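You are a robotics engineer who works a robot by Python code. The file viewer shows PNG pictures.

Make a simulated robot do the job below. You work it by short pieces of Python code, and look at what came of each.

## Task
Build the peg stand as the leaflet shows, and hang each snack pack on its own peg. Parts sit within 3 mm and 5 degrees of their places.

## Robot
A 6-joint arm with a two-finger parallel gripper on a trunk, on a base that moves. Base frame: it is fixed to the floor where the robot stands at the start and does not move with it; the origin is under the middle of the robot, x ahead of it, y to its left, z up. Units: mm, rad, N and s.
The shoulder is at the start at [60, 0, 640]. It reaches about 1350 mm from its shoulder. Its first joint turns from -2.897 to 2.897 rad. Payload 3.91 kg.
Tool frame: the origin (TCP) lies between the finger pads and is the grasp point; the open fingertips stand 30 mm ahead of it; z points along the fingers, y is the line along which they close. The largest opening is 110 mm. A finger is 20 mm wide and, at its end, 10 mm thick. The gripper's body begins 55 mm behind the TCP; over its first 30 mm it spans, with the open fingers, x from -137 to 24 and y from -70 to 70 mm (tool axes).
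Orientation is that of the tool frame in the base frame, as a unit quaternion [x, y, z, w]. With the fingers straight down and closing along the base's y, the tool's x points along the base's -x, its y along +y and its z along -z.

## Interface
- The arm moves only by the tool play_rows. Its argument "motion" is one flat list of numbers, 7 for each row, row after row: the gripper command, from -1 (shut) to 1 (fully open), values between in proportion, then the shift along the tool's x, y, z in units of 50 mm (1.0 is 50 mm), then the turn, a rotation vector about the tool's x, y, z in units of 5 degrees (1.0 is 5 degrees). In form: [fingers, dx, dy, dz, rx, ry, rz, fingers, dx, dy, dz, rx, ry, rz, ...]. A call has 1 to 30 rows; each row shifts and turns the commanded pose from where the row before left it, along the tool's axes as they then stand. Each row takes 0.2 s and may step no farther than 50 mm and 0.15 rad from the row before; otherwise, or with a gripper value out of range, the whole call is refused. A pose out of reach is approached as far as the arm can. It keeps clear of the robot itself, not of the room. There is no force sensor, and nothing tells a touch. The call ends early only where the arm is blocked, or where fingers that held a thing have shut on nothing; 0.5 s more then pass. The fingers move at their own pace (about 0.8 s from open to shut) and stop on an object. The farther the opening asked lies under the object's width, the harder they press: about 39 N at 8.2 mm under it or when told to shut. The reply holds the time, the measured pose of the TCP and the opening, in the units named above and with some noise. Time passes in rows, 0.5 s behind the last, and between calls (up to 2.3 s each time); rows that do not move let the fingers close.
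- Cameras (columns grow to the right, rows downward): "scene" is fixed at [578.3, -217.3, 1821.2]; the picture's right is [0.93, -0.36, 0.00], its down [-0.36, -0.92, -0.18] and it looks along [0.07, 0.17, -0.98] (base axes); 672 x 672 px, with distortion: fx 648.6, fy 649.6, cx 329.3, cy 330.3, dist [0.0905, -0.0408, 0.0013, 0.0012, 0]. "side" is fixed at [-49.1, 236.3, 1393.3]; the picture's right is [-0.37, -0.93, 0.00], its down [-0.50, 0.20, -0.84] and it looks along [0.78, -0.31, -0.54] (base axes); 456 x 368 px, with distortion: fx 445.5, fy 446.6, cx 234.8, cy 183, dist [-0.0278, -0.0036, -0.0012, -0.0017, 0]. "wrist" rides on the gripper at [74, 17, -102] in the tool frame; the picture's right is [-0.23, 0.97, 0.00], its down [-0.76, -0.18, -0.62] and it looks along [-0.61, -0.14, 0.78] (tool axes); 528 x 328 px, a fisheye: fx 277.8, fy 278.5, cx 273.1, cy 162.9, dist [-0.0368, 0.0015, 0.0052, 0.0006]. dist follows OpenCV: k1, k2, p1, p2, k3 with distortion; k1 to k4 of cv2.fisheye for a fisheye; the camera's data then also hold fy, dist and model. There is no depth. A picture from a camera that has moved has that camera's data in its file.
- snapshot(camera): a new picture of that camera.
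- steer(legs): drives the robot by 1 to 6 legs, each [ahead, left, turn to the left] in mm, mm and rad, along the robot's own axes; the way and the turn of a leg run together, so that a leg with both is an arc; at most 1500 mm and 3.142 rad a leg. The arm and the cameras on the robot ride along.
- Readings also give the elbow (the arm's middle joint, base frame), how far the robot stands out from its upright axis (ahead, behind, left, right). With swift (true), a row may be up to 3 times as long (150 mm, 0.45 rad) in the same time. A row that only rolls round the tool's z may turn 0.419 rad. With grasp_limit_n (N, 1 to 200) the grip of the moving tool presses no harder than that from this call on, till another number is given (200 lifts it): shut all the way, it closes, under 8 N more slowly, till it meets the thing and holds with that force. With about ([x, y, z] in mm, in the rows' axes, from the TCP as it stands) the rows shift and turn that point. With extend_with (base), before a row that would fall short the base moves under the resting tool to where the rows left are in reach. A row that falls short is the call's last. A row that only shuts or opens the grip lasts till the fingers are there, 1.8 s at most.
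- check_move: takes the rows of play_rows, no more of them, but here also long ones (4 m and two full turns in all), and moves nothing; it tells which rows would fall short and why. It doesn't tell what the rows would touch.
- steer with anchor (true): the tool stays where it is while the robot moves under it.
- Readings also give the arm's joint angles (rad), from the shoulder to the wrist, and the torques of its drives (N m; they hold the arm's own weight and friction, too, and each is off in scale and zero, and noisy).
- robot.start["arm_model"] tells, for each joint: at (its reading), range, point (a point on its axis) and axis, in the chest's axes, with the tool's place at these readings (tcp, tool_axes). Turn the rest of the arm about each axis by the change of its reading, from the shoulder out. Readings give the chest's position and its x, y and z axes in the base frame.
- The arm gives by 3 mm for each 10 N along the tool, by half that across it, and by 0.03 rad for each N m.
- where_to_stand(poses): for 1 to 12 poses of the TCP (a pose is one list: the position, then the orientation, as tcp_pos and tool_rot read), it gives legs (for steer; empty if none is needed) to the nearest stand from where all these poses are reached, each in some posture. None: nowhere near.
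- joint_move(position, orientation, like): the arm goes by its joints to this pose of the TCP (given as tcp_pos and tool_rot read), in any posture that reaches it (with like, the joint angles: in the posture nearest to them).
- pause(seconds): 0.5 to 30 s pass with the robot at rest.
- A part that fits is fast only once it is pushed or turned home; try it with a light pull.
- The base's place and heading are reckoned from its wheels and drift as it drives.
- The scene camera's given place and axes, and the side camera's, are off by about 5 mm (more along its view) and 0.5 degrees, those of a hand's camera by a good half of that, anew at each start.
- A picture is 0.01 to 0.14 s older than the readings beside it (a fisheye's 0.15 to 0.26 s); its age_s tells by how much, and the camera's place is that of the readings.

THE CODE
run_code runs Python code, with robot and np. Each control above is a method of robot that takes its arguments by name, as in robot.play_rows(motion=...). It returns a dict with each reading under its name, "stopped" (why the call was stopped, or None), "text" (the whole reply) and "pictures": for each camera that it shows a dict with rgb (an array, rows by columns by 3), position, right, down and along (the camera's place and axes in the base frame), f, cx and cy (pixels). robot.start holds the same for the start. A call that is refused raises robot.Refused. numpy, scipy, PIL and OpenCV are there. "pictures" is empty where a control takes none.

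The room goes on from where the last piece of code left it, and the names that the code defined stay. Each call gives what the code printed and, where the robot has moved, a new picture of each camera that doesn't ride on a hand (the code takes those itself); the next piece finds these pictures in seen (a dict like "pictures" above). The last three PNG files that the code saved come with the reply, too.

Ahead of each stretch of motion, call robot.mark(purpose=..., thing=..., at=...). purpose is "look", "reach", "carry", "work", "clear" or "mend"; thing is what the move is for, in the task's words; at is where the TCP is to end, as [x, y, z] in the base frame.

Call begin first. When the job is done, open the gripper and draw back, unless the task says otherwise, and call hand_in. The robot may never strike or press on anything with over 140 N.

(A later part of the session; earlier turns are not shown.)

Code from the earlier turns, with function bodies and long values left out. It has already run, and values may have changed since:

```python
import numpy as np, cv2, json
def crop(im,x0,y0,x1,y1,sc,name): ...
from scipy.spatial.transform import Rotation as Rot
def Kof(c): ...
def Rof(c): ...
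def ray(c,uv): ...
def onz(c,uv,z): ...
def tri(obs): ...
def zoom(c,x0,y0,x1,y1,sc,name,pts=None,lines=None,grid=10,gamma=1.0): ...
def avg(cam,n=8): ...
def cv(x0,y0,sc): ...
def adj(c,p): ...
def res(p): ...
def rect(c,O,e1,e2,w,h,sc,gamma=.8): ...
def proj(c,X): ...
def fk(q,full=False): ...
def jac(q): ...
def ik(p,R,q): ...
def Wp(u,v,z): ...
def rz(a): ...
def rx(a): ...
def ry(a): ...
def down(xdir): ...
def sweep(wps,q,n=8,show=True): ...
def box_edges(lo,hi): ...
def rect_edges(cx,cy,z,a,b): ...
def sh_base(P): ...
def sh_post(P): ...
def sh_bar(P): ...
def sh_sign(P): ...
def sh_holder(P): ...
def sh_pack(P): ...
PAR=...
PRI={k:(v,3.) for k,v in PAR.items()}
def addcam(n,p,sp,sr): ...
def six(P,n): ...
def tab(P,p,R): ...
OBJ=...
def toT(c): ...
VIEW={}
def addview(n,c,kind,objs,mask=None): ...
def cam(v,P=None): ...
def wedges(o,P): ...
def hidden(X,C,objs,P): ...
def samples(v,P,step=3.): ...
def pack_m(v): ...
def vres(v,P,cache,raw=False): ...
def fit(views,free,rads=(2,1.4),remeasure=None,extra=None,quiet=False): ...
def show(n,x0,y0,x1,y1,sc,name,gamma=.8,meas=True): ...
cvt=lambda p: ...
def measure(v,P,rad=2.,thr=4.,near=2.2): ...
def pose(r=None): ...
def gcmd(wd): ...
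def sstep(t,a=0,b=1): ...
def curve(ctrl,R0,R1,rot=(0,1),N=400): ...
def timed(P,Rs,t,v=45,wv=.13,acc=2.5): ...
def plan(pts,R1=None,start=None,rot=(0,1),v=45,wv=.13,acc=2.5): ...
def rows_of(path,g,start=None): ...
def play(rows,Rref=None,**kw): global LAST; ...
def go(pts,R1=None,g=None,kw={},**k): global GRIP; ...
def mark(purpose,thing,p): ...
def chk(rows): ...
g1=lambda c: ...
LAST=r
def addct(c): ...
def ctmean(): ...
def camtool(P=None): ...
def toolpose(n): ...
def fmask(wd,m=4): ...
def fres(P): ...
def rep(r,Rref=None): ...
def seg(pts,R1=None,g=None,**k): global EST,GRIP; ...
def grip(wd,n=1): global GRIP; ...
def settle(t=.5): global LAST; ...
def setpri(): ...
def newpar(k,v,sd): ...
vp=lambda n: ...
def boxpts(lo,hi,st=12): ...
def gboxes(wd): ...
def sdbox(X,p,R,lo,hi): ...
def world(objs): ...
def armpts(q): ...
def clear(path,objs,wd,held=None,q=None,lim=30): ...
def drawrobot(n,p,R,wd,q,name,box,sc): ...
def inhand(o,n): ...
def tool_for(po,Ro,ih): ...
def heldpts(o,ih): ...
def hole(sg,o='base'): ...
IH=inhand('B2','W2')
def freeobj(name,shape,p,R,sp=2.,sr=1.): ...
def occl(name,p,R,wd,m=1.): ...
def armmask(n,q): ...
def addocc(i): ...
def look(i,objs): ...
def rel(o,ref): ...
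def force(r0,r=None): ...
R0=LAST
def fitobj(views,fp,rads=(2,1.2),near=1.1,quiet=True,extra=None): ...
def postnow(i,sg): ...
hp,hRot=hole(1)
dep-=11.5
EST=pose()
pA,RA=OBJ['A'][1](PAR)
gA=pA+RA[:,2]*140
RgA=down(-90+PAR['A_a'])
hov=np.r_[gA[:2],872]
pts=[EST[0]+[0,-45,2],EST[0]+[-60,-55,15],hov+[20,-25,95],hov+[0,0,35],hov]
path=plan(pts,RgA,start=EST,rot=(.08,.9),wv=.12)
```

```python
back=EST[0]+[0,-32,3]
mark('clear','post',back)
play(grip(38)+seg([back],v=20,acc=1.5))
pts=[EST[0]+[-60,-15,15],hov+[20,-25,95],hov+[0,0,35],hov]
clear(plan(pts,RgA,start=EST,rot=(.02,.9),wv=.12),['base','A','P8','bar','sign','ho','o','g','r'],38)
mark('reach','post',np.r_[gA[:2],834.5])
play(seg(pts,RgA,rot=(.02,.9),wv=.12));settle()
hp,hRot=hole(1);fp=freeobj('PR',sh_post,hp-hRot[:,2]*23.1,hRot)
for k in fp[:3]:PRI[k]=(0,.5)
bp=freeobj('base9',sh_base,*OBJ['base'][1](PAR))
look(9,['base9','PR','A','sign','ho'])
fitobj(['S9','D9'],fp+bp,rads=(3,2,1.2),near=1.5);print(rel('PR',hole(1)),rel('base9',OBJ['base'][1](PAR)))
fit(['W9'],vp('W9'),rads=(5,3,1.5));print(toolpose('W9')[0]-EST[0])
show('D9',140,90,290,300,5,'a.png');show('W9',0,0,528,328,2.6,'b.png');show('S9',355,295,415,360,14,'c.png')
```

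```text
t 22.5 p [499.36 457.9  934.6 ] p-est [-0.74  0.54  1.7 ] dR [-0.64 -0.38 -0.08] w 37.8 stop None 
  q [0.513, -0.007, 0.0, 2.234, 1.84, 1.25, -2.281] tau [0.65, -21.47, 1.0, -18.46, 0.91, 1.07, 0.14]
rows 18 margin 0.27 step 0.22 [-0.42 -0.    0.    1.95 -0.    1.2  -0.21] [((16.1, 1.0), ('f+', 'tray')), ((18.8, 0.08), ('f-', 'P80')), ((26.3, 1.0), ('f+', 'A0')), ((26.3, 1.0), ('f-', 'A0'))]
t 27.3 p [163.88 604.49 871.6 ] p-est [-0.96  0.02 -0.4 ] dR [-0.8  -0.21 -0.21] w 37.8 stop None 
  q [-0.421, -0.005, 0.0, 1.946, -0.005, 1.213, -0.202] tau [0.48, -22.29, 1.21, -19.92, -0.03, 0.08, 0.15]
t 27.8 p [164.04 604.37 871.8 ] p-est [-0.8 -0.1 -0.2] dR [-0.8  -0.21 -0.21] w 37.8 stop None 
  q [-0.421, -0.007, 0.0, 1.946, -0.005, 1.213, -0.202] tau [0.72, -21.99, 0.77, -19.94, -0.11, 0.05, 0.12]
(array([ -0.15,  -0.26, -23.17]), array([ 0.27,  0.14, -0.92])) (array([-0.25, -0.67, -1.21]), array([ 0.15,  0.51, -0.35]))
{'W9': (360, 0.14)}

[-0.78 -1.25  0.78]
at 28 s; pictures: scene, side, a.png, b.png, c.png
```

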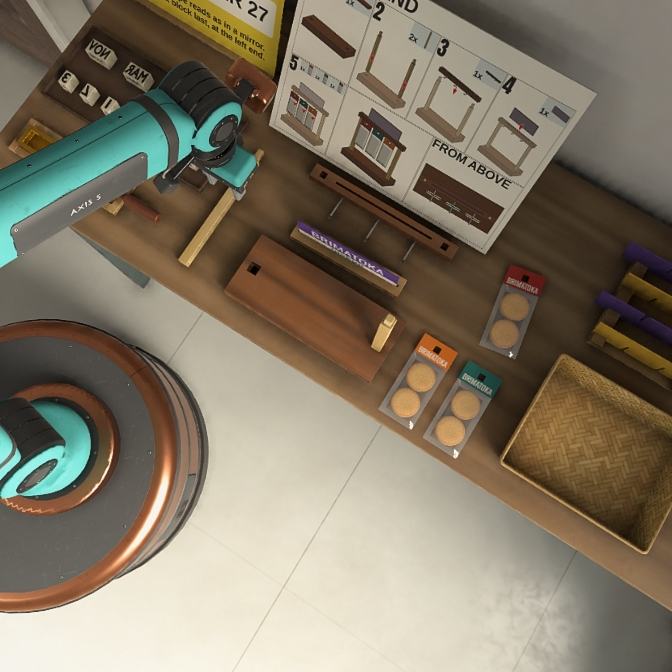

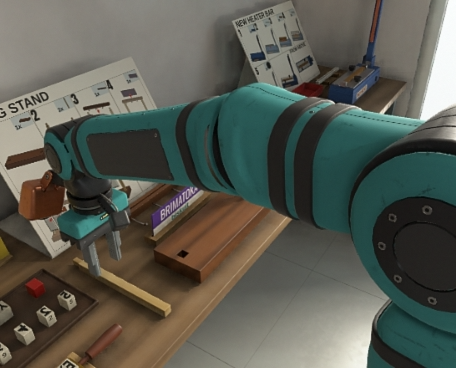

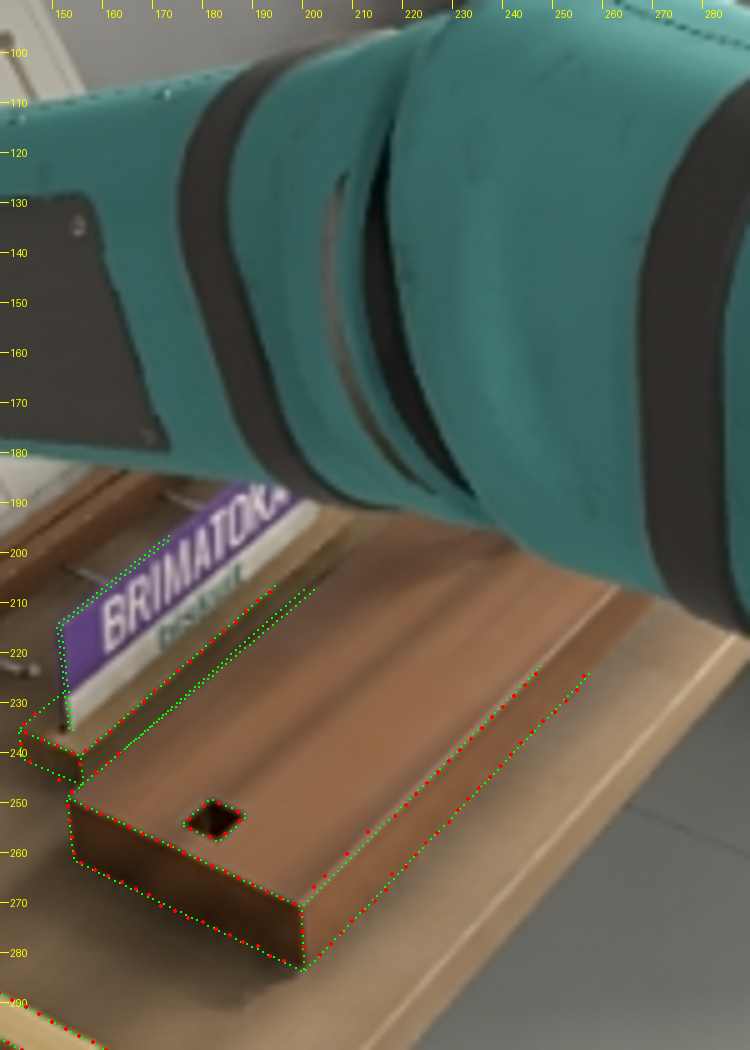

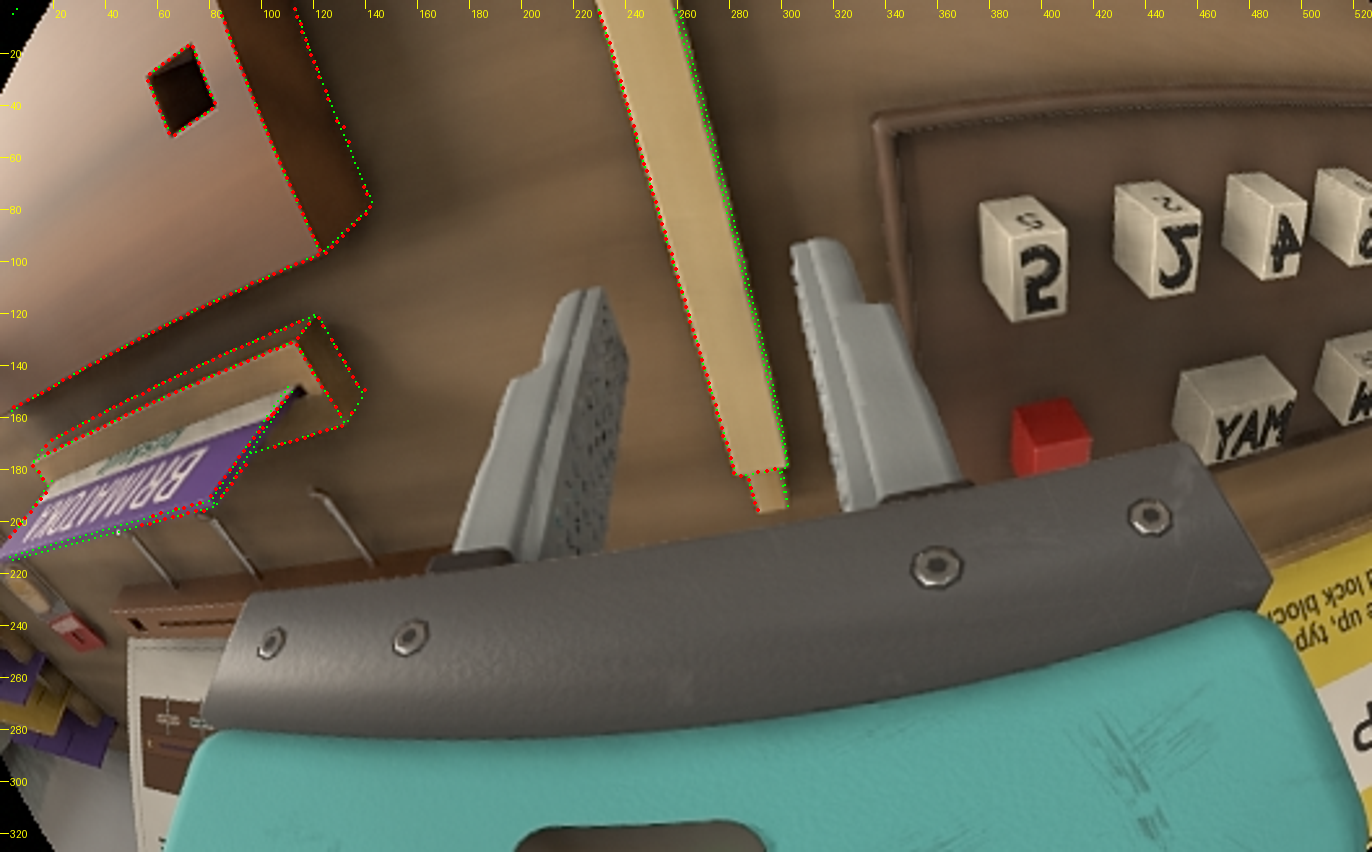

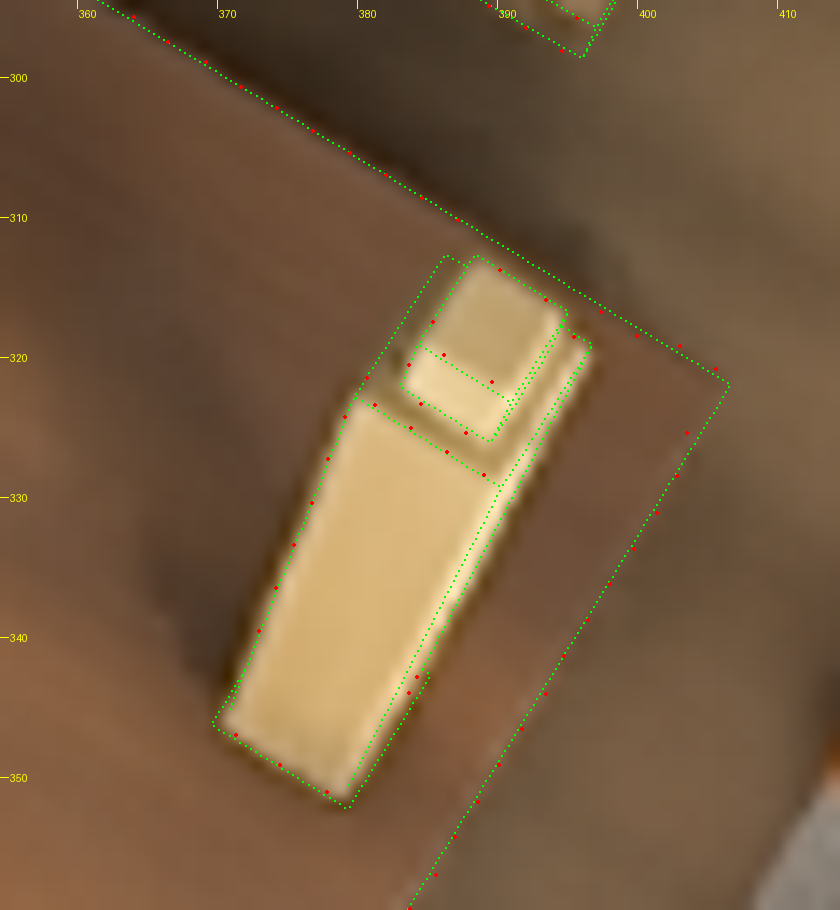

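```python
def flatobj(name,shape,src,z=lambda P:0,R=np.eye(3),sd=3.):
    for k in 'uva':newpar(f'{name}_{k}',PAR[f'{src}_{k}'],sd)
    OBJ[name]=(shape,lambda P:tab(P,(P[name+'_u'],P[name+'_v'],z(P)),rz(P[name+'_a'])@R));return [f'{name}_{k}' for k in 'uva']
bp=flatobj('b9',sh_base,'base')
for n in('S9','D9','W9'):VIEW[n]['objs'][0]='b9'
fit(['S9','D9','W9'],bp+vp('W9'),rads=(2,1.4))
EST=toolpose('W9');print(EST[0],pose()[0],np.degrees(Rot.from_matrix(pose()[1]@EST[1].T).as_rotvec()))
tgt=gA+[0,0,24.8];RgA=OBJ['A'][1](PAR)[1]@IH[1].T
mark('reach','post',tgt)
play(seg([tgt+[0,0,20],tgt],RgA,v=16)+grip(38)+grip(0));settle()
ap=flatobj('A2',sh_post,'A',lambda P:P['pw']/2,rx(-90),1.)
look(10,['b9','PR','A2','sign','ho'])
fit(['W10'],vp('W10'),rads=(6,3));fit(['W10','S10','D10'],vp('W10')+ap,rads=(2,1.4))
IHA=inhand('A2','W10');print(IHA[0],IHA[1]*100,toolpose('W10')[0]-EST[0]);EST=toolpose('W10')
hp,hRot=hole(-1,'b9');tp,tR=tool_for(hp+[0,0,6],hRot,IHA);print(hp,tp)
pts=[EST[0]+[0,0,110],np.array([205,560,1020]),tp+[0,0,45],tp]
path=plan(pts,tR,start=EST,rot=(.1,.95),wv=.11)
clear(path,['b9','PR','bar','sign','ho'],15,heldpts('A2',IHA));chk(rows_of(path,0,EST))
show('W10',0,0,528,328,2.6,'b.png')
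```

```text
{'S9': (382, 0.12), 'D9': (212, 0.1), 'W9': (359, 0.12)}
b9_u 384.35±0.06, b9_v 511.57±0.06, b9_a -0.56±0.03
[164.05 603.33 872.74] [164.04 604.37 871.8 ] [-0.07 -0.21  0.1 ]
t 29.6 p [166.5  603.15 833.4 ] p-est [ 1.66 -1.32 -1.8 ] dR [ 0.11 -0.25  0.1 ] w 14.7 stop None 
  q [-0.417, 0.01, 0.0, 2.0, 0.0, 1.126, -0.216] tau [0.95, -22.81, 1.22, -19.9, 0.13, 0.0, 0.15]
t 30.1 p [166.5  603.15 833.3 ] p-est [ 1.66 -1.32 -1.9 ] dR [ 0.15 -0.15  0.1 ] w 14.7 stop None 
  q [-0.417, 0.01, 0.0, 2.0, 0.0, 1.126, -0.216] tau [0.73, -22.62, 1.49, -19.87, 0.1, -0.18, 0.09]
{'W10': (402, 0.21)}

{'W10': (392, 0.17), 'S10': (380, 0.12), 'D10': (179, 0.1)}
A2_u 162.64±0.07, A2_v 464.25±0.13, A2_a -1.11±0.04
[139.67   0.92  24.17] [[   0.75   -0.06 -100.  ]
 [-100.      0.54   -0.75]
 [   0.54  100.     -0.06]] [ 0.4  -0.71 -0.71]
[269.78 512.54 833.46] [269.93 487.79 979.03]
rows 18 margin 0.11 step 0.28 [ 0.13 -0.36  0.    2.46  2.06  0.9  -2.27] [((6.0, 1.0), ('held', 'b90')), ((14.2, 0.04), ('held', 'table')), ((16.7, 0.04), ('f+', 'table')), ((16.7, 0.04), ('f-', 'table')), ((21.5, 0.04), ('F+', 'tray')), ((22.7, 0.04), ('f+', 'tray'))]
18 every row is in reach
at 30 s; pictures: scene, side, b.png
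```

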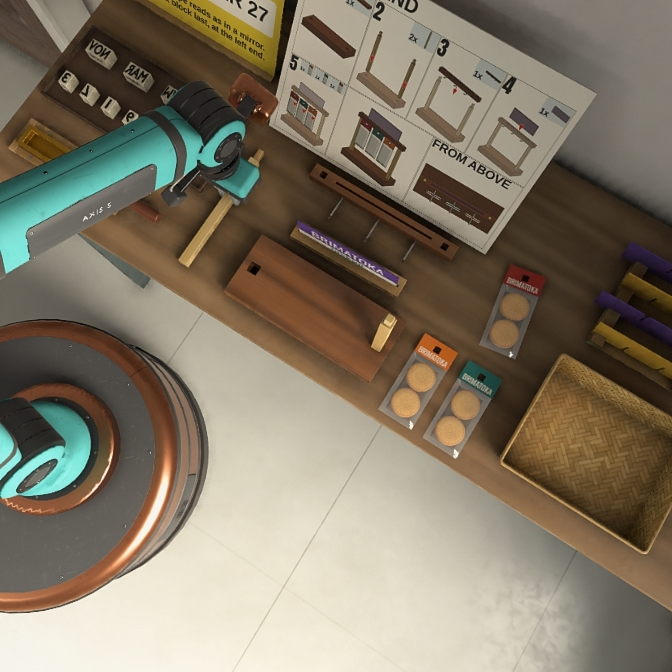

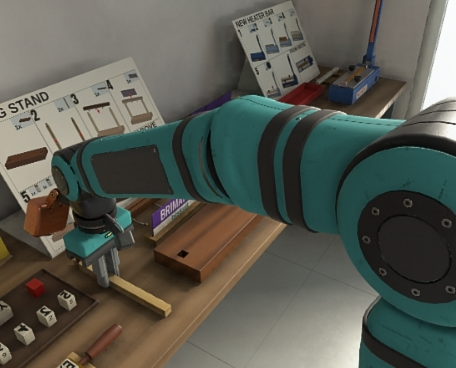

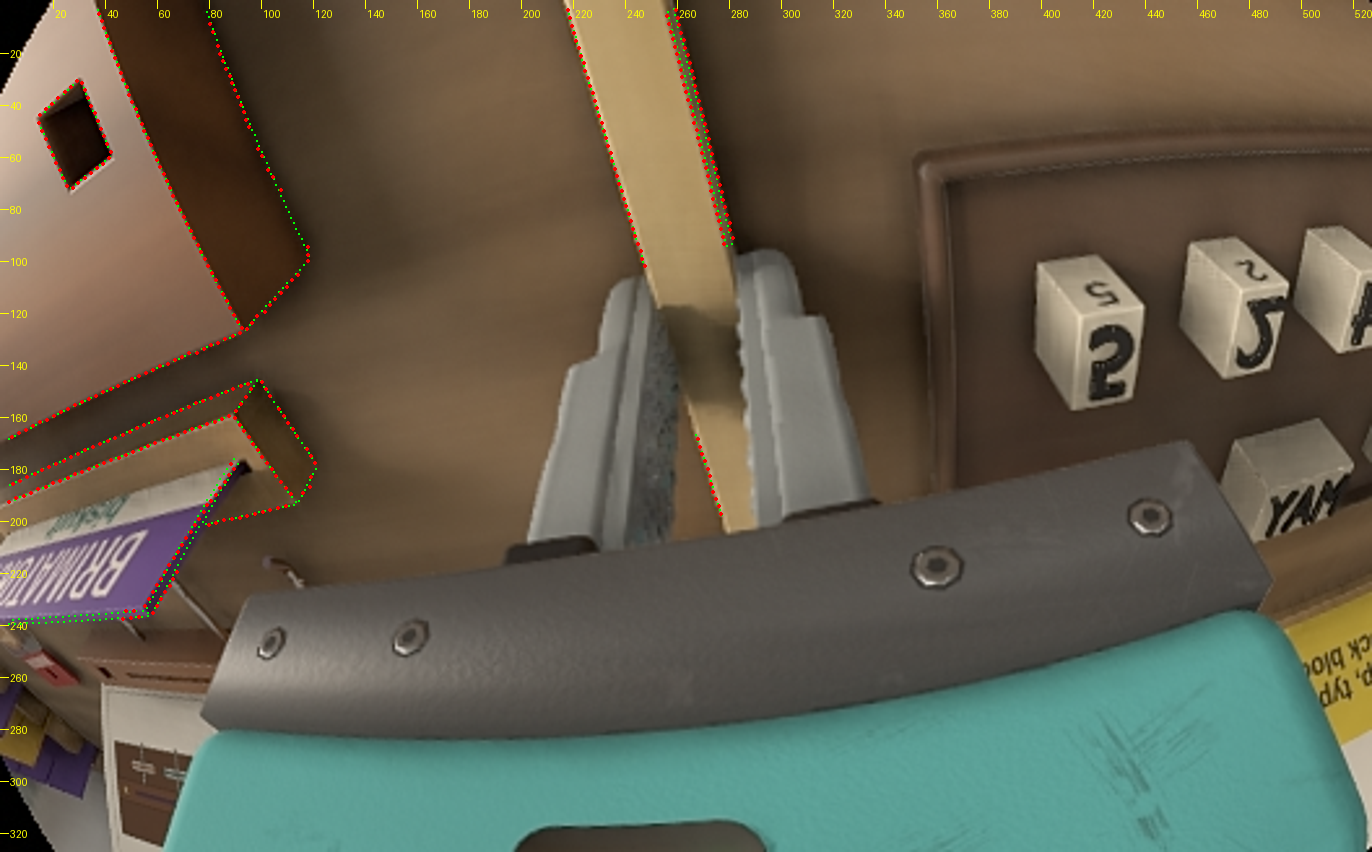

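```python
IH=IHA
mark('carry','post',tp)
play(seg(pts,tR,rot=(.1,.95),wv=.11));settle()
fp=freeobj('P11',sh_post,pose()[0]+pose()[1]@IH[0],pose()[1]@IH[1]);PRI['P11.2']=(0,.8);PRI['P11.5']=(0,.3)
look(11,['b9','P11','PR','sign','ho'])
for n in('S11','D11'):VIEW[n]['skip']=['b9','PR','sign','ho']
fitobj(['S11','D11'],fp,rads=(1.3,1.1,1.1),quiet=False);print(rel('P11',hole(-1,'b9')))
show('S11',205,200,295,300,10,'a.png');show('D11',150,140,230,275,8,'b.png')
```

```text
t 35.1 p [271.58 488.12 977.  ] p-est [ 1.64  0.33 -2.03] dR [-0.31 -0.32 -0.11] w 14.7 stop None 
  q [0.133, -0.367, 0.0, 2.456, 2.053, 0.89, -2.271] tau [-0.08, -2.03, 0.96, -19.56, 0.86, 0.98, 0.25]
t 35.6 p [271.34 488.3  977.2 ] p-est [ 1.4   0.51 -1.83] dR [-0.29 -0.25 -0.19] w 14.7 stop None 
  q [0.131, -0.367, 0.0, 2.456, 2.053, 0.888, -2.271] tau [-0.02, -1.63, 0.41, -19.88, 0.71, 1.14, 0.24]
{'S11': (40, 0.13), 'D11': (79, 0.11)}
P11.0 -0.46±0.16, P11.1 1.32±0.13, P11.2 0.83±0.19, P11.3 0.01±0.04, P11.4 -0.07±0.05, P11.5 -0.35±0.25
{'S11': (53, 0.15), 'D11': (86, 0.1)}
P11.0 -0.57±0.16, P11.1 1.16±0.10, P11.2 1.62±0.16, P11.3 -0.08±0.03, P11.4 -0.05±0.05, P11.5 -0.26±0.25
{'S11': (55, 0.16), 'D11': (85, 0.11)}
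P11.0 -0.67±0.15, P11.1 1.06±0.10, P11.2 2.34±0.14, P11.3 -0.10±0.03, P11.4 0.01±0.05, P11.5 -0.30±0.25
(array([1.37, 0.92, 6.39]), array([-0.38, -0.24, -0.49]))
at 36 s; pictures: scene, side, a.png, b.png
```

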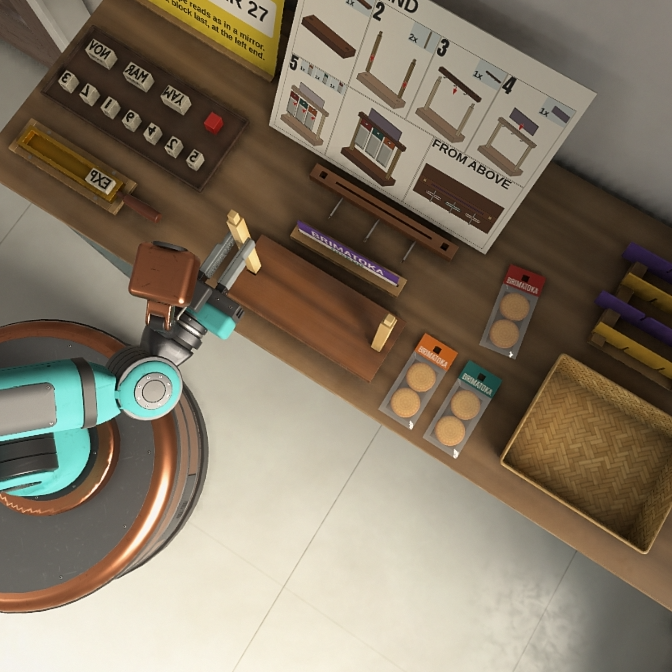

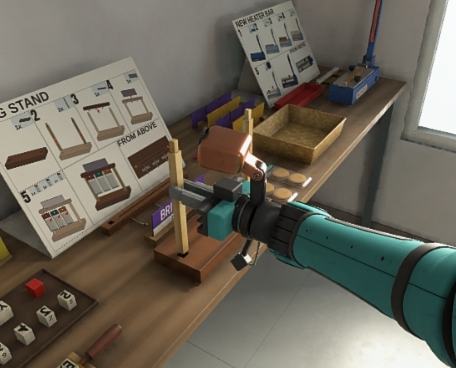

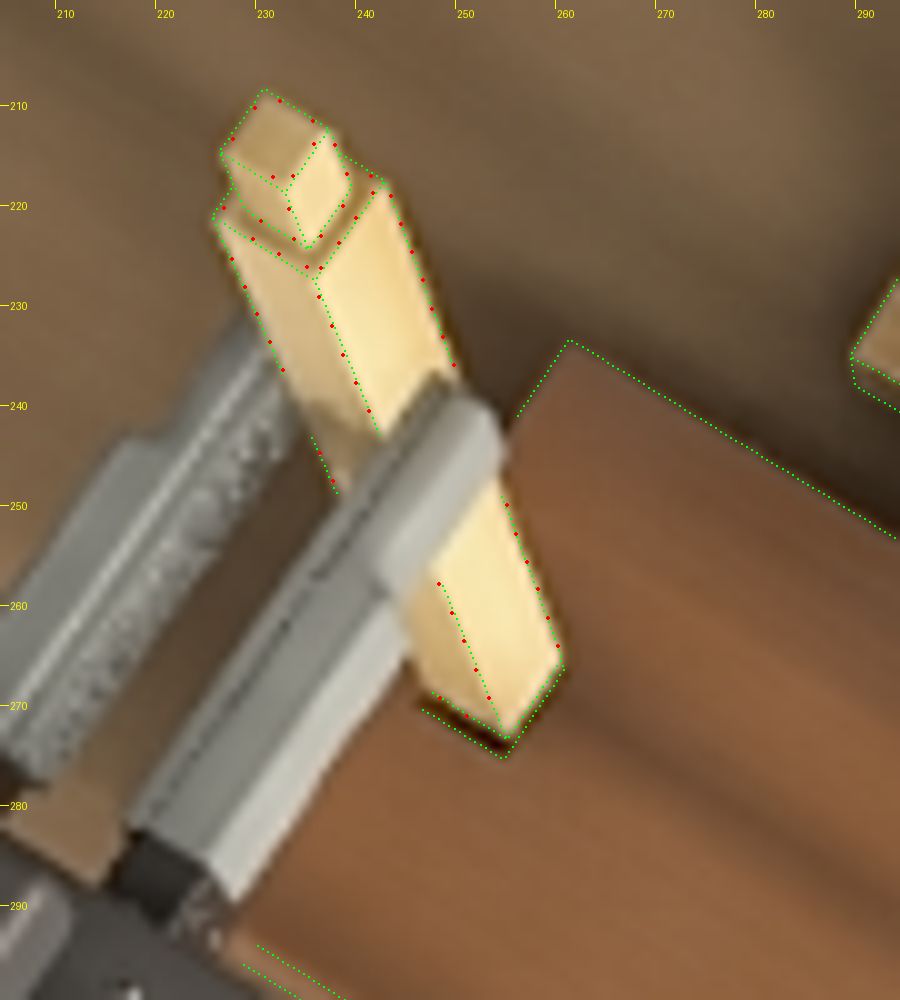

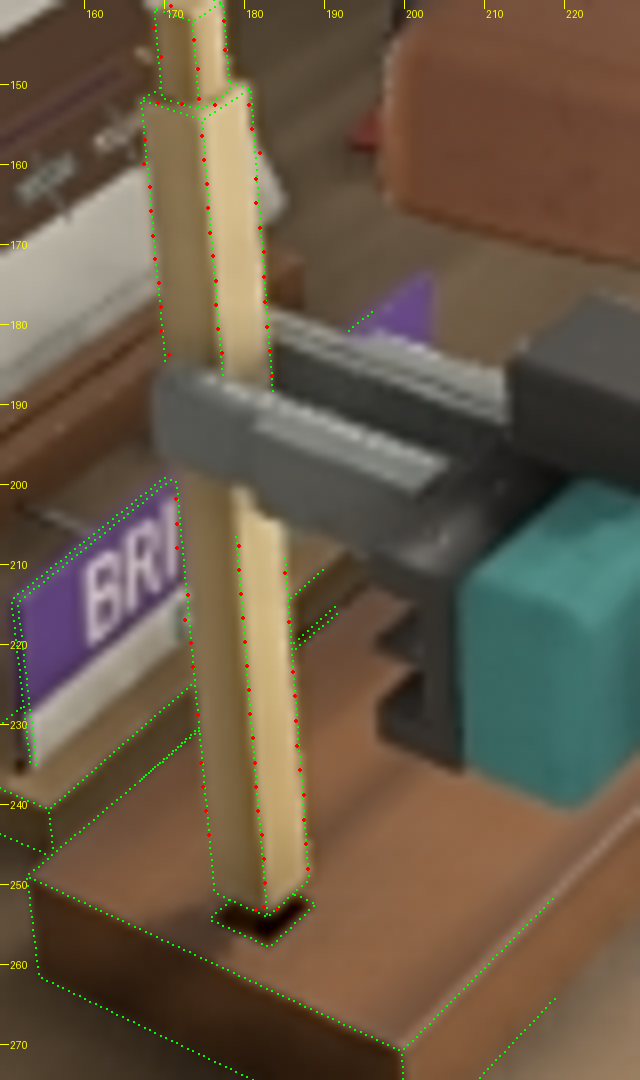

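```python
PRI['P11.2']=(2,1.5);fitobj(['S11','D11'],fp,rads=(1.1,1.1));print(rel('P11',hole(-1,'b9')))
for n in('S9','D9','S10','D10'):
    v=VIEW[n];E=wedges('b9',PAR);L=[m for m in v['m'] if m[0]=='b9' and 12<=m[1]<16]
    A_=[np.r_[m[4],np.sign((m[3]-proj(cam(n),hole(-1,'b9')[0])[0])@m[4])] for m in L];b_=[(m[3]-proj(cam(n),E[m[1]][0]+(E[m[1]][1]-E[m[1]][0])*m[2])[0])@m[4] for m in L]
    print(n,len(L),np.linalg.lstsq(A_,b_,rcond=None)[0])
EST=tool_for(*OBJ['P11'][1](PAR),IH);R0=LAST
hp,hRot=hole(-1,'b9');t1,tR=tool_for(hp+hRot[:,2]*3,hRot,IH);tp,tR=tool_for(hp-hRot[:,2]*20,hRot,IH)
mark('carry','post',tp)
play(seg([t1],tR,v=3,acc=1)+seg([tp],tR,v=6,acc=1.5));print(force(R0))
```

```text
(array([1.28, 0.85, 6.95]), array([-0.4 , -0.21, -0.46]))
S9 12 [ 0.02 -0.   -0.17]
D9 8 [ 0.    0.05 -0.21]
S10 12 [ 0.02 -0.   -0.17]
D10 8 [-0.    0.05 -0.21]
t 37.6 p [270.14 487.7  951.7 ] p-est [ 0.3  -0.19 -1.33] dR [0.25 0.08 0.3 ] w 14.7 stop None 
  q [0.136, -0.339, 0.0, 2.494, 2.093, 0.935, -2.335] tau [0.32, -2.44, 0.9, -19.35, 0.79, 1.13, 0.23]
[ 0.14  2.75 -0.1 ]
at 38 s; pictures: scene, side
```

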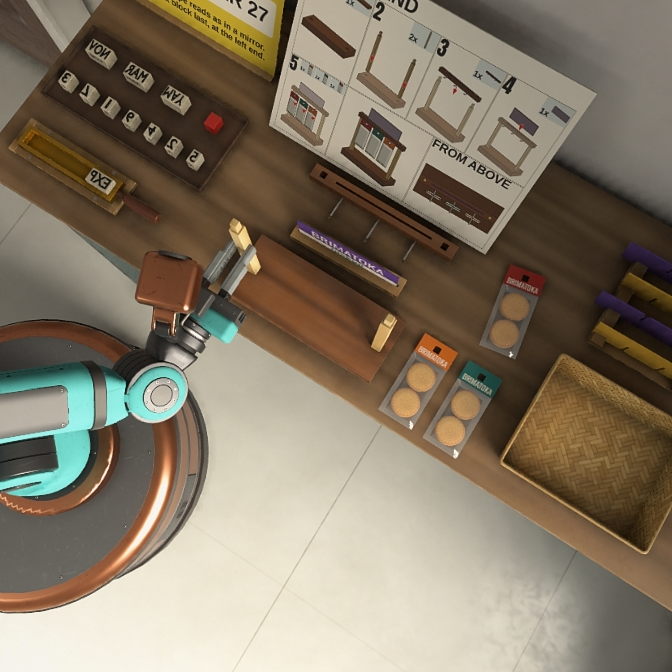

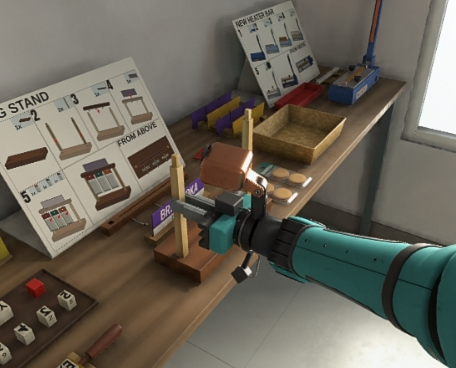

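```python
def postnow(i,sg,b='b9'):
    fp=freeobj(f'P{i}',sh_post,hole(sg,b)[0]-hRot[:,2]*23,hRot);look(i,[b,f'P{i}'])
    for n in(f'S{i}',f'D{i}'):VIEW[n]['skip']=[b]
    fitobj([f'S{i}',f'D{i}'],fp,rads=(2,1.3,1.1));print('post',rel(f'P{i}',hole(sg,b)))
R0=LAST
mark('work','post',EST[0]-[0,0,9])
play(seg([EST[0]-hRot[:,2]*9],v=3,acc=1));print(force(R0));postnow(12,-1)
play(seg([EST[0]+hRot[:,2]*6],v=4,acc=1));print(force(R0));postnow(13,-1)
pb,Rb=OBJ['bar'][1](PAR);gb=pb+Rb@[-15,0,35];Rgb=Rb@down(180)
st=(EST[0]+[0,-30,8],EST[1]);hov=gb+[0,0,50]
pts=[st[0]+[0,-5,90],np.array([320,520,1130]),np.array([gb[0],660,1075]),hov+[0,0,50],hov]
path=plan(pts,Rgb,start=st,rot=(.05,.8),wv=.13)
clear(path,['b9','PR','P13','bar','sign','ho'],38,lim=45);chk(rows_of([st+(0,)]+path,0,EST))
clear(plan([gb],Rgb,start=(hov,Rgb)),['b9','PR','P13','bar','sign','ho'],32,q=np.array([-.15,.2,0,1.7,0,1.2,1.4]),lim=45)
```

```text
t 38.8 p [268.7  486.28 946.5 ] p-est [-1.1  -1.65  2.47] dR [0.48 0.   0.48] w 14.6 stop None 
  q [0.136, -0.332, 0.0, 2.503, 2.108, 0.949, -2.356] tau [-0.36, 4.35, 0.7, -9.07, -1.16, -1.12, 0.23]
[ 1.11  0.76 15.85]
post (array([ -0.65,   0.4 , -23.07]), array([ 0.39,  0.05, -0.65]))
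t 40.3 p [269.04 487.9  949.  ] p-est [-0.79 -0.   -1.03] dR [0.13 0.21 0.38] w 14.7 stop None 
  q [0.138, -0.335, 0.0, 2.498, 2.094, 0.939, -2.34] tau [0.14, -3.15, 0.75, -19.75, 0.84, 1.06, 0.14]
[-0.08  0.24 -0.62]
post (array([ -0.04,   0.1 , -21.73]), array([-0.03,  0.14, -0.83]))
rows 22 margin 0.07 step 0.44 [-0.16  0.27  0.    1.58  0.01  1.29  1.1 ] [((3.4, 0.2), ('f+', 'P131')), ((9.9, 0.14), ('f+', 'P130')), ((20.2, 0.03), ('f-', 'P130')), ((25.1, 0.11), ('f-', 'P131')), ((27.0, 1.0), ('f+', 'leaflet')), ((27.8, 0.23), ('F+', 'P131')), ((34.4, 0.18), ('F+', 'P130')), ((34.6, 1.0), ('F+', 'leaflet')), ((36.2, 1.0), ('f-', 'bar0')), ((36.3, 1.0), ('f+', 'bar0')), ((41.1, 1.0), ('f-', 'peg0')), ((41.3, 1.0), ('body', 'leaflet')), ((41.6, 0.16), ('F-', 'P130')), ((42.7, 0.2), ('F-', 'P131'))]
23 every row is in reach
rows 3 margin 0.74 step 0.05 [-0.16  0.29  0.    1.65  0.01  1.2   1.1 ] [((3.0, 0.85), ('f-', 'peg0')), ((3.8, 0.85), ('f-', 'bar0')), ((3.8, 1.0), ('f+', 'bar0')), ((4.6, 1.0), ('f+', 'leaflet')), ((6.0, 1.0), ('f-', 'table')), ((6.2, 1.0), ('f+', 'table')), ((12.2, 1.0), ('F+', 'leaflet')), ((13.1, 1.0), ('F+', 'bar0')), ((13.1, 1.0), ('F-', 'bar0')), ((16.3, 1.0), ('body', 'leaflet')), ((18.1, 1.0), ('F-', 'peg0')), ((20.7, 1.0), ('cop', 'leaflet')), ((24.8, 1.0), ('fore', 'P131')), ((28.2, 1.0), ('f+', 'peg0'))]
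at 40 s; pictures: scene, side
```

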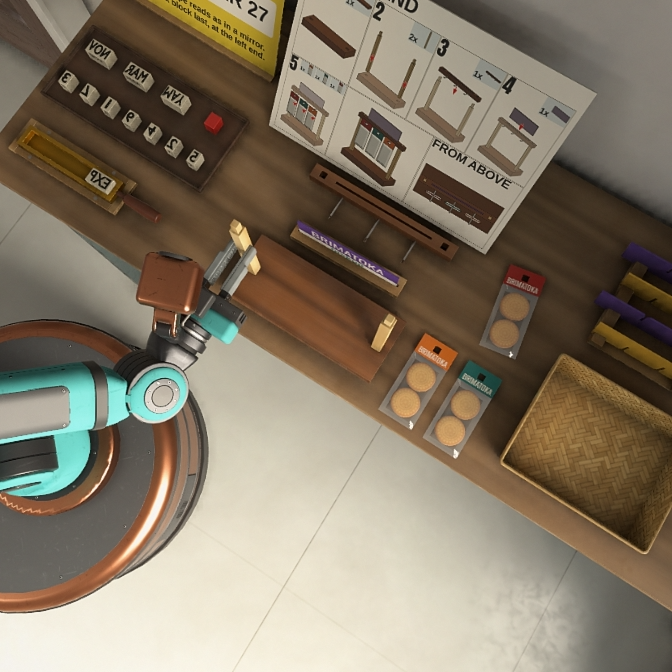

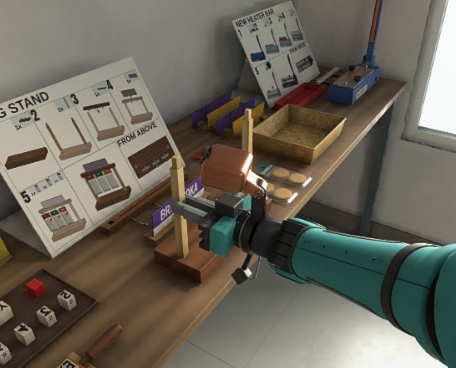

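```python
back=EST[0]+[0,-36,18]
st=(back,EST[1])
pts=[st[0]+[5,-8,80],np.array([305,470,1135]),np.array([gb[0],640,1095]),hov+[0,0,50],hov]
path=plan(pts,Rgb,start=st,rot=(.05,.8),wv=.12)
clear(path,['b9','PR','P13','bar','sign','ho'],38,lim=45)
mark('clear','post',back)
play(seg([EST[0]-[0,0,1.5]],v=3,acc=1)+grip(38)+seg([back],v=22,acc=1.5))
hp,hRot=hole(-1,'b9');fpL=freeobj('PL',sh_post,hp-hRot[:,2]*23.1,hRot)
hp,hRot=hole(1,'b9');fpR=freeobj('PR',sh_post,hp-hRot[:,2]*23.1,hRot)
for k in fpL[:2]+fpR[:2]:PRI[k]=(0,.5)
bp=flatobj('b14',sh_base,'b9')
look(14,['b14','PL','PR','sign','ho'])
fitobj(['S14','D14'],fpL+fpR+bp,rads=(2,1.3,1.1),near=1.3,quiet=False);print(rel('PL',hole(-1,'b14')),rel('PR',hole(1,'b14')))
show('D14',140,90,290,300,5,'a.png');show('S14',205,200,420,390,5,'b.png')
```

```text
rows 24 margin 0.08 step 0.36 [-0.16  0.27  0.    1.58  0.01  1.29  1.1 ] [((21.8, 0.17), ('f+', 'P131')), ((22.6, 0.13), ('f+', 'P130')), ((26.3, 0.02), ('f-', 'P130')), ((27.0, 1.0), ('f+', 'leaflet')), ((32.9, 0.08), ('f-', 'P131')), ((34.6, 1.0), ('F+', 'leaflet')), ((36.2, 1.0), ('f-', 'bar0')), ((36.3, 1.0), ('f+', 'bar0')), ((41.1, 1.0), ('f-', 'peg0')), ((41.3, 1.0), ('body', 'leaflet'))]
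t 42.0 p [269.12 451.7  968.  ] p-est [-0.71 -0.2  -0.03] dR [0.02 0.16 0.32] w 37.5 stop None 
  q [0.22, -0.405, 0.0, 2.505, 1.99, 0.974, -2.234] tau [0.83, 0.14, 0.43, -19.83, 0.77, 0.87, 0.14]
{'S14': (324, 0.15), 'D14': (196, 0.12)}
PL.0 -0.06±0.18, PL.1 -0.13±0.14, PL.2 -0.22±0.17, PL.3 -0.29±0.05, PL.4 0.09±0.05, PL.5 -1.01±0.40, PR.0 -0.18±0.25, PR.1 -0.15±0.41, PR.2 0.02±0.27, PR.3 -0.21±0.11, PR.4 0.16±0.07, PR.5 -0.41±0.56, b14_u 384.23±0.09, b14_v 511.57±0.07, b14_a -0.56±0.04
{'S14': (340, 0.12), 'D14': (201, 0.12)}
PL.0 -0.05±0.18, PL.1 -0.15±0.14, PL.2 0.01±0.15, PL.3 -0.30±0.05, PL.4 0.09±0.05, PL.5 -0.87±0.40, PR.0 0.03±0.25, PR.1 -0.12±0.42, PR.2 0.14±0.21, PR.3 -0.19±0.11, PR.4 0.11±0.07, PR.5 -0.42±0.56, b14_u 384.23±0.09, b14_v 511.60±0.07, b14_a -0.53±0.04
{'S14': (331, 0.12), 'D14': (197, 0.11)}
PL.0 -0.05±0.18, PL.1 -0.15±0.14, PL.2 0.01±0.15, PL.3 -0.30±0.05, PL.4 0.09±0.05, PL.5 -0.85±0.40, PR.0 -0.17±0.28, PR.1 -0.11±0.42, PR.2 0.11±0.21, PR.3 -0.19±0.11, PR.4 0.16±0.08, PR.5 -0.50±0.56, b14_u 384.21±0.09, b14_v 511.53±0.07, b14_a -0.50±0.04
(array([  0.09,   0.  , -23.09]), array([-0.3 ,  0.08, -0.91])) (array([ -0.04,  -0.19, -22.99]), array([-0.19,  0.16, -0.56]))
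at 42 s; pictures: scene, side, a.png, b.png
```

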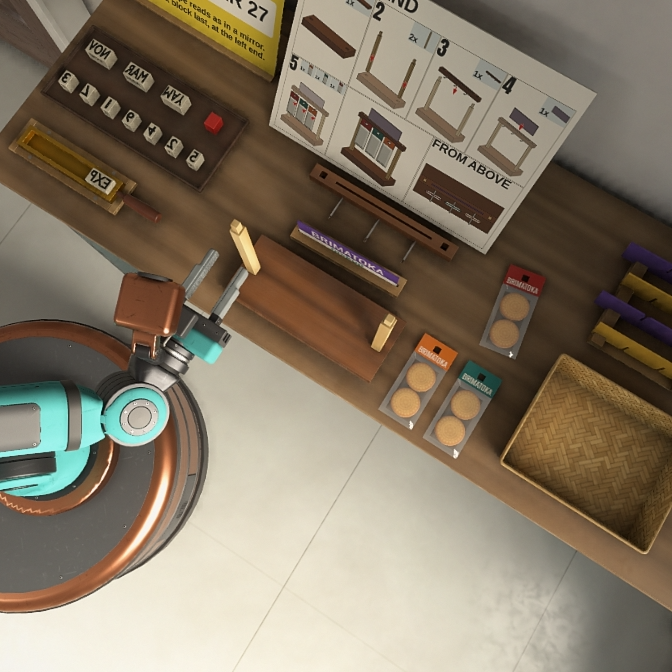

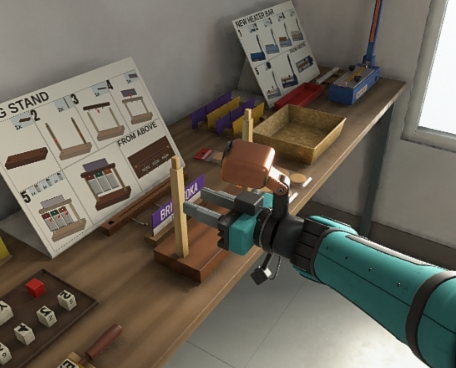

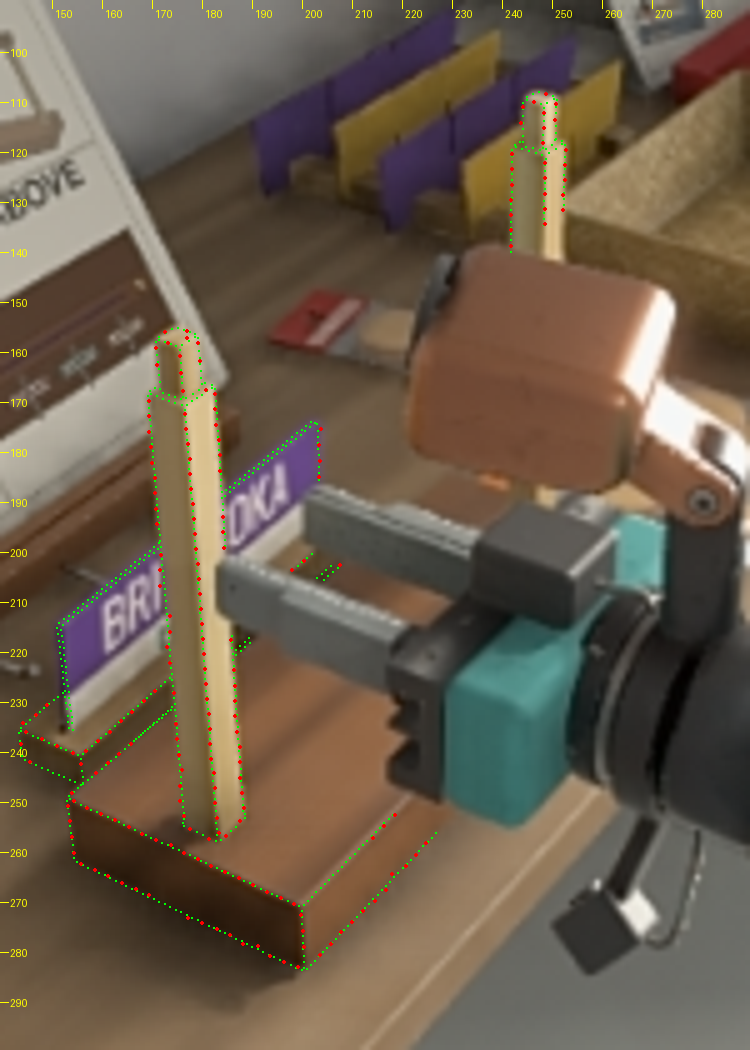

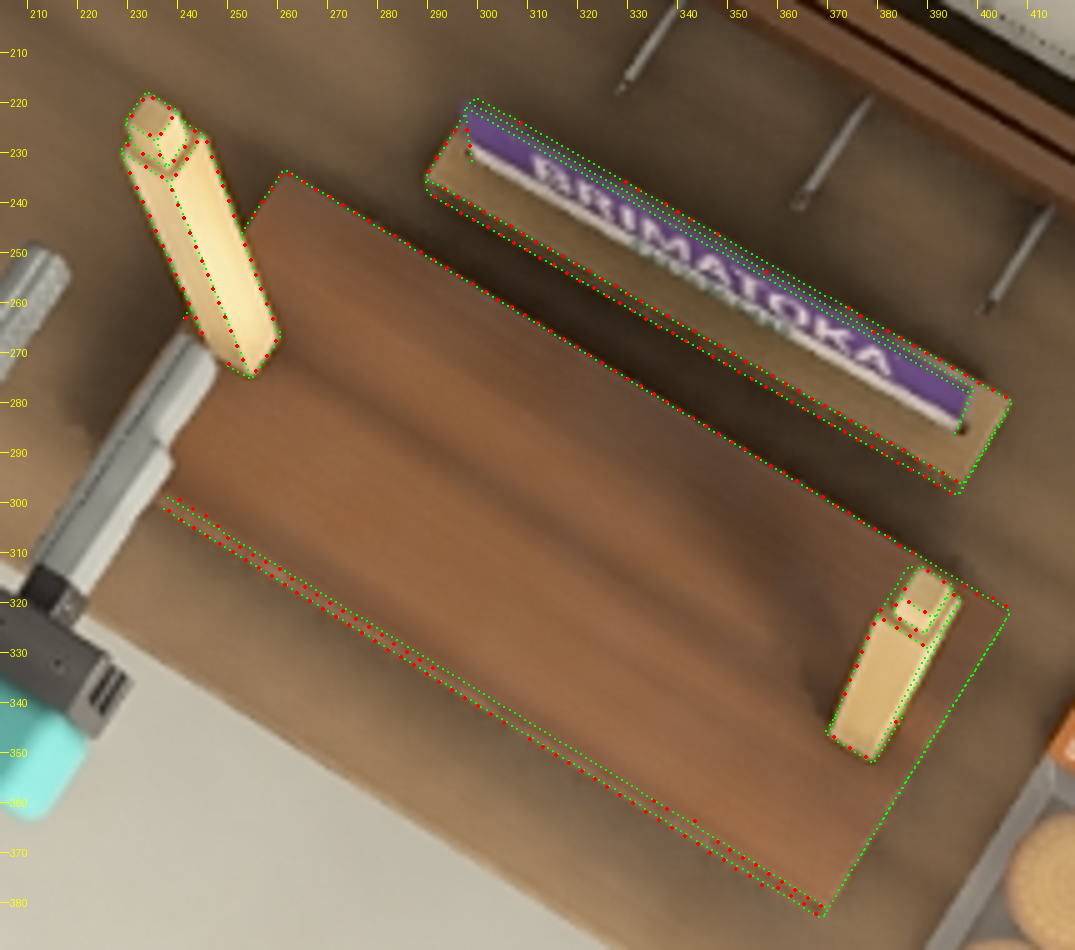

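```python
_gb=gboxes
def gboxes(wd):
    d=_gb(wd);d['sens']=((-48,-22,-92),(-24,22,-55));d['arm']=((-95,-14,-150),(-30,14,-115));return d
gb=pb+Rb@[-16,0,35];hov=gb+[0,0,45];pts[-2:]=[hov+[0,0,50],hov]
mark('reach','bar',gb)
play(seg(pts,Rgb,g=33,rot=(.05,.8),wv=.12));settle()
look(15,['b14','PL','PR','bar','sign','ho','o','g','r'])
fit(['W15'],vp('W15'),rads=(5,3,1.5));tp,tR=toolpose('W15');print(tp-EST[0],np.degrees(Rot.from_matrix(tR@EST[1].T).as_rotvec()))
show('W15',0,0,528,328,2.6,'a.png')
```

```text
t 47.3 p [375.17 706.7  883.4 ] p-est [-2.21  0.42  1.26] dR [0.3  0.14 0.55] w 32.9 stop None 
  q [-0.168, 0.26, 0.0, 1.595, 0.009, 1.278, 1.091] tau [1.18, -38.41, 0.93, -20.2, -0.15, 0.05, 0.13]
t 47.8 p [375.25 706.64 883.4 ] p-est [-2.13  0.36  1.26] dR [0.3  0.14 0.55] w 32.9 stop None 
  q [-0.168, 0.26, 0.0, 1.595, 0.009, 1.278, 1.091] tau [0.29, -37.82, 1.37, -20.16, -0.25, 0.08, 0.18]
{'W15': (525, 0.18)}

[-1.38 -1.14  1.98] [0.48 0.37 0.34]
at 48 s; pictures: scene, side, a.png
```

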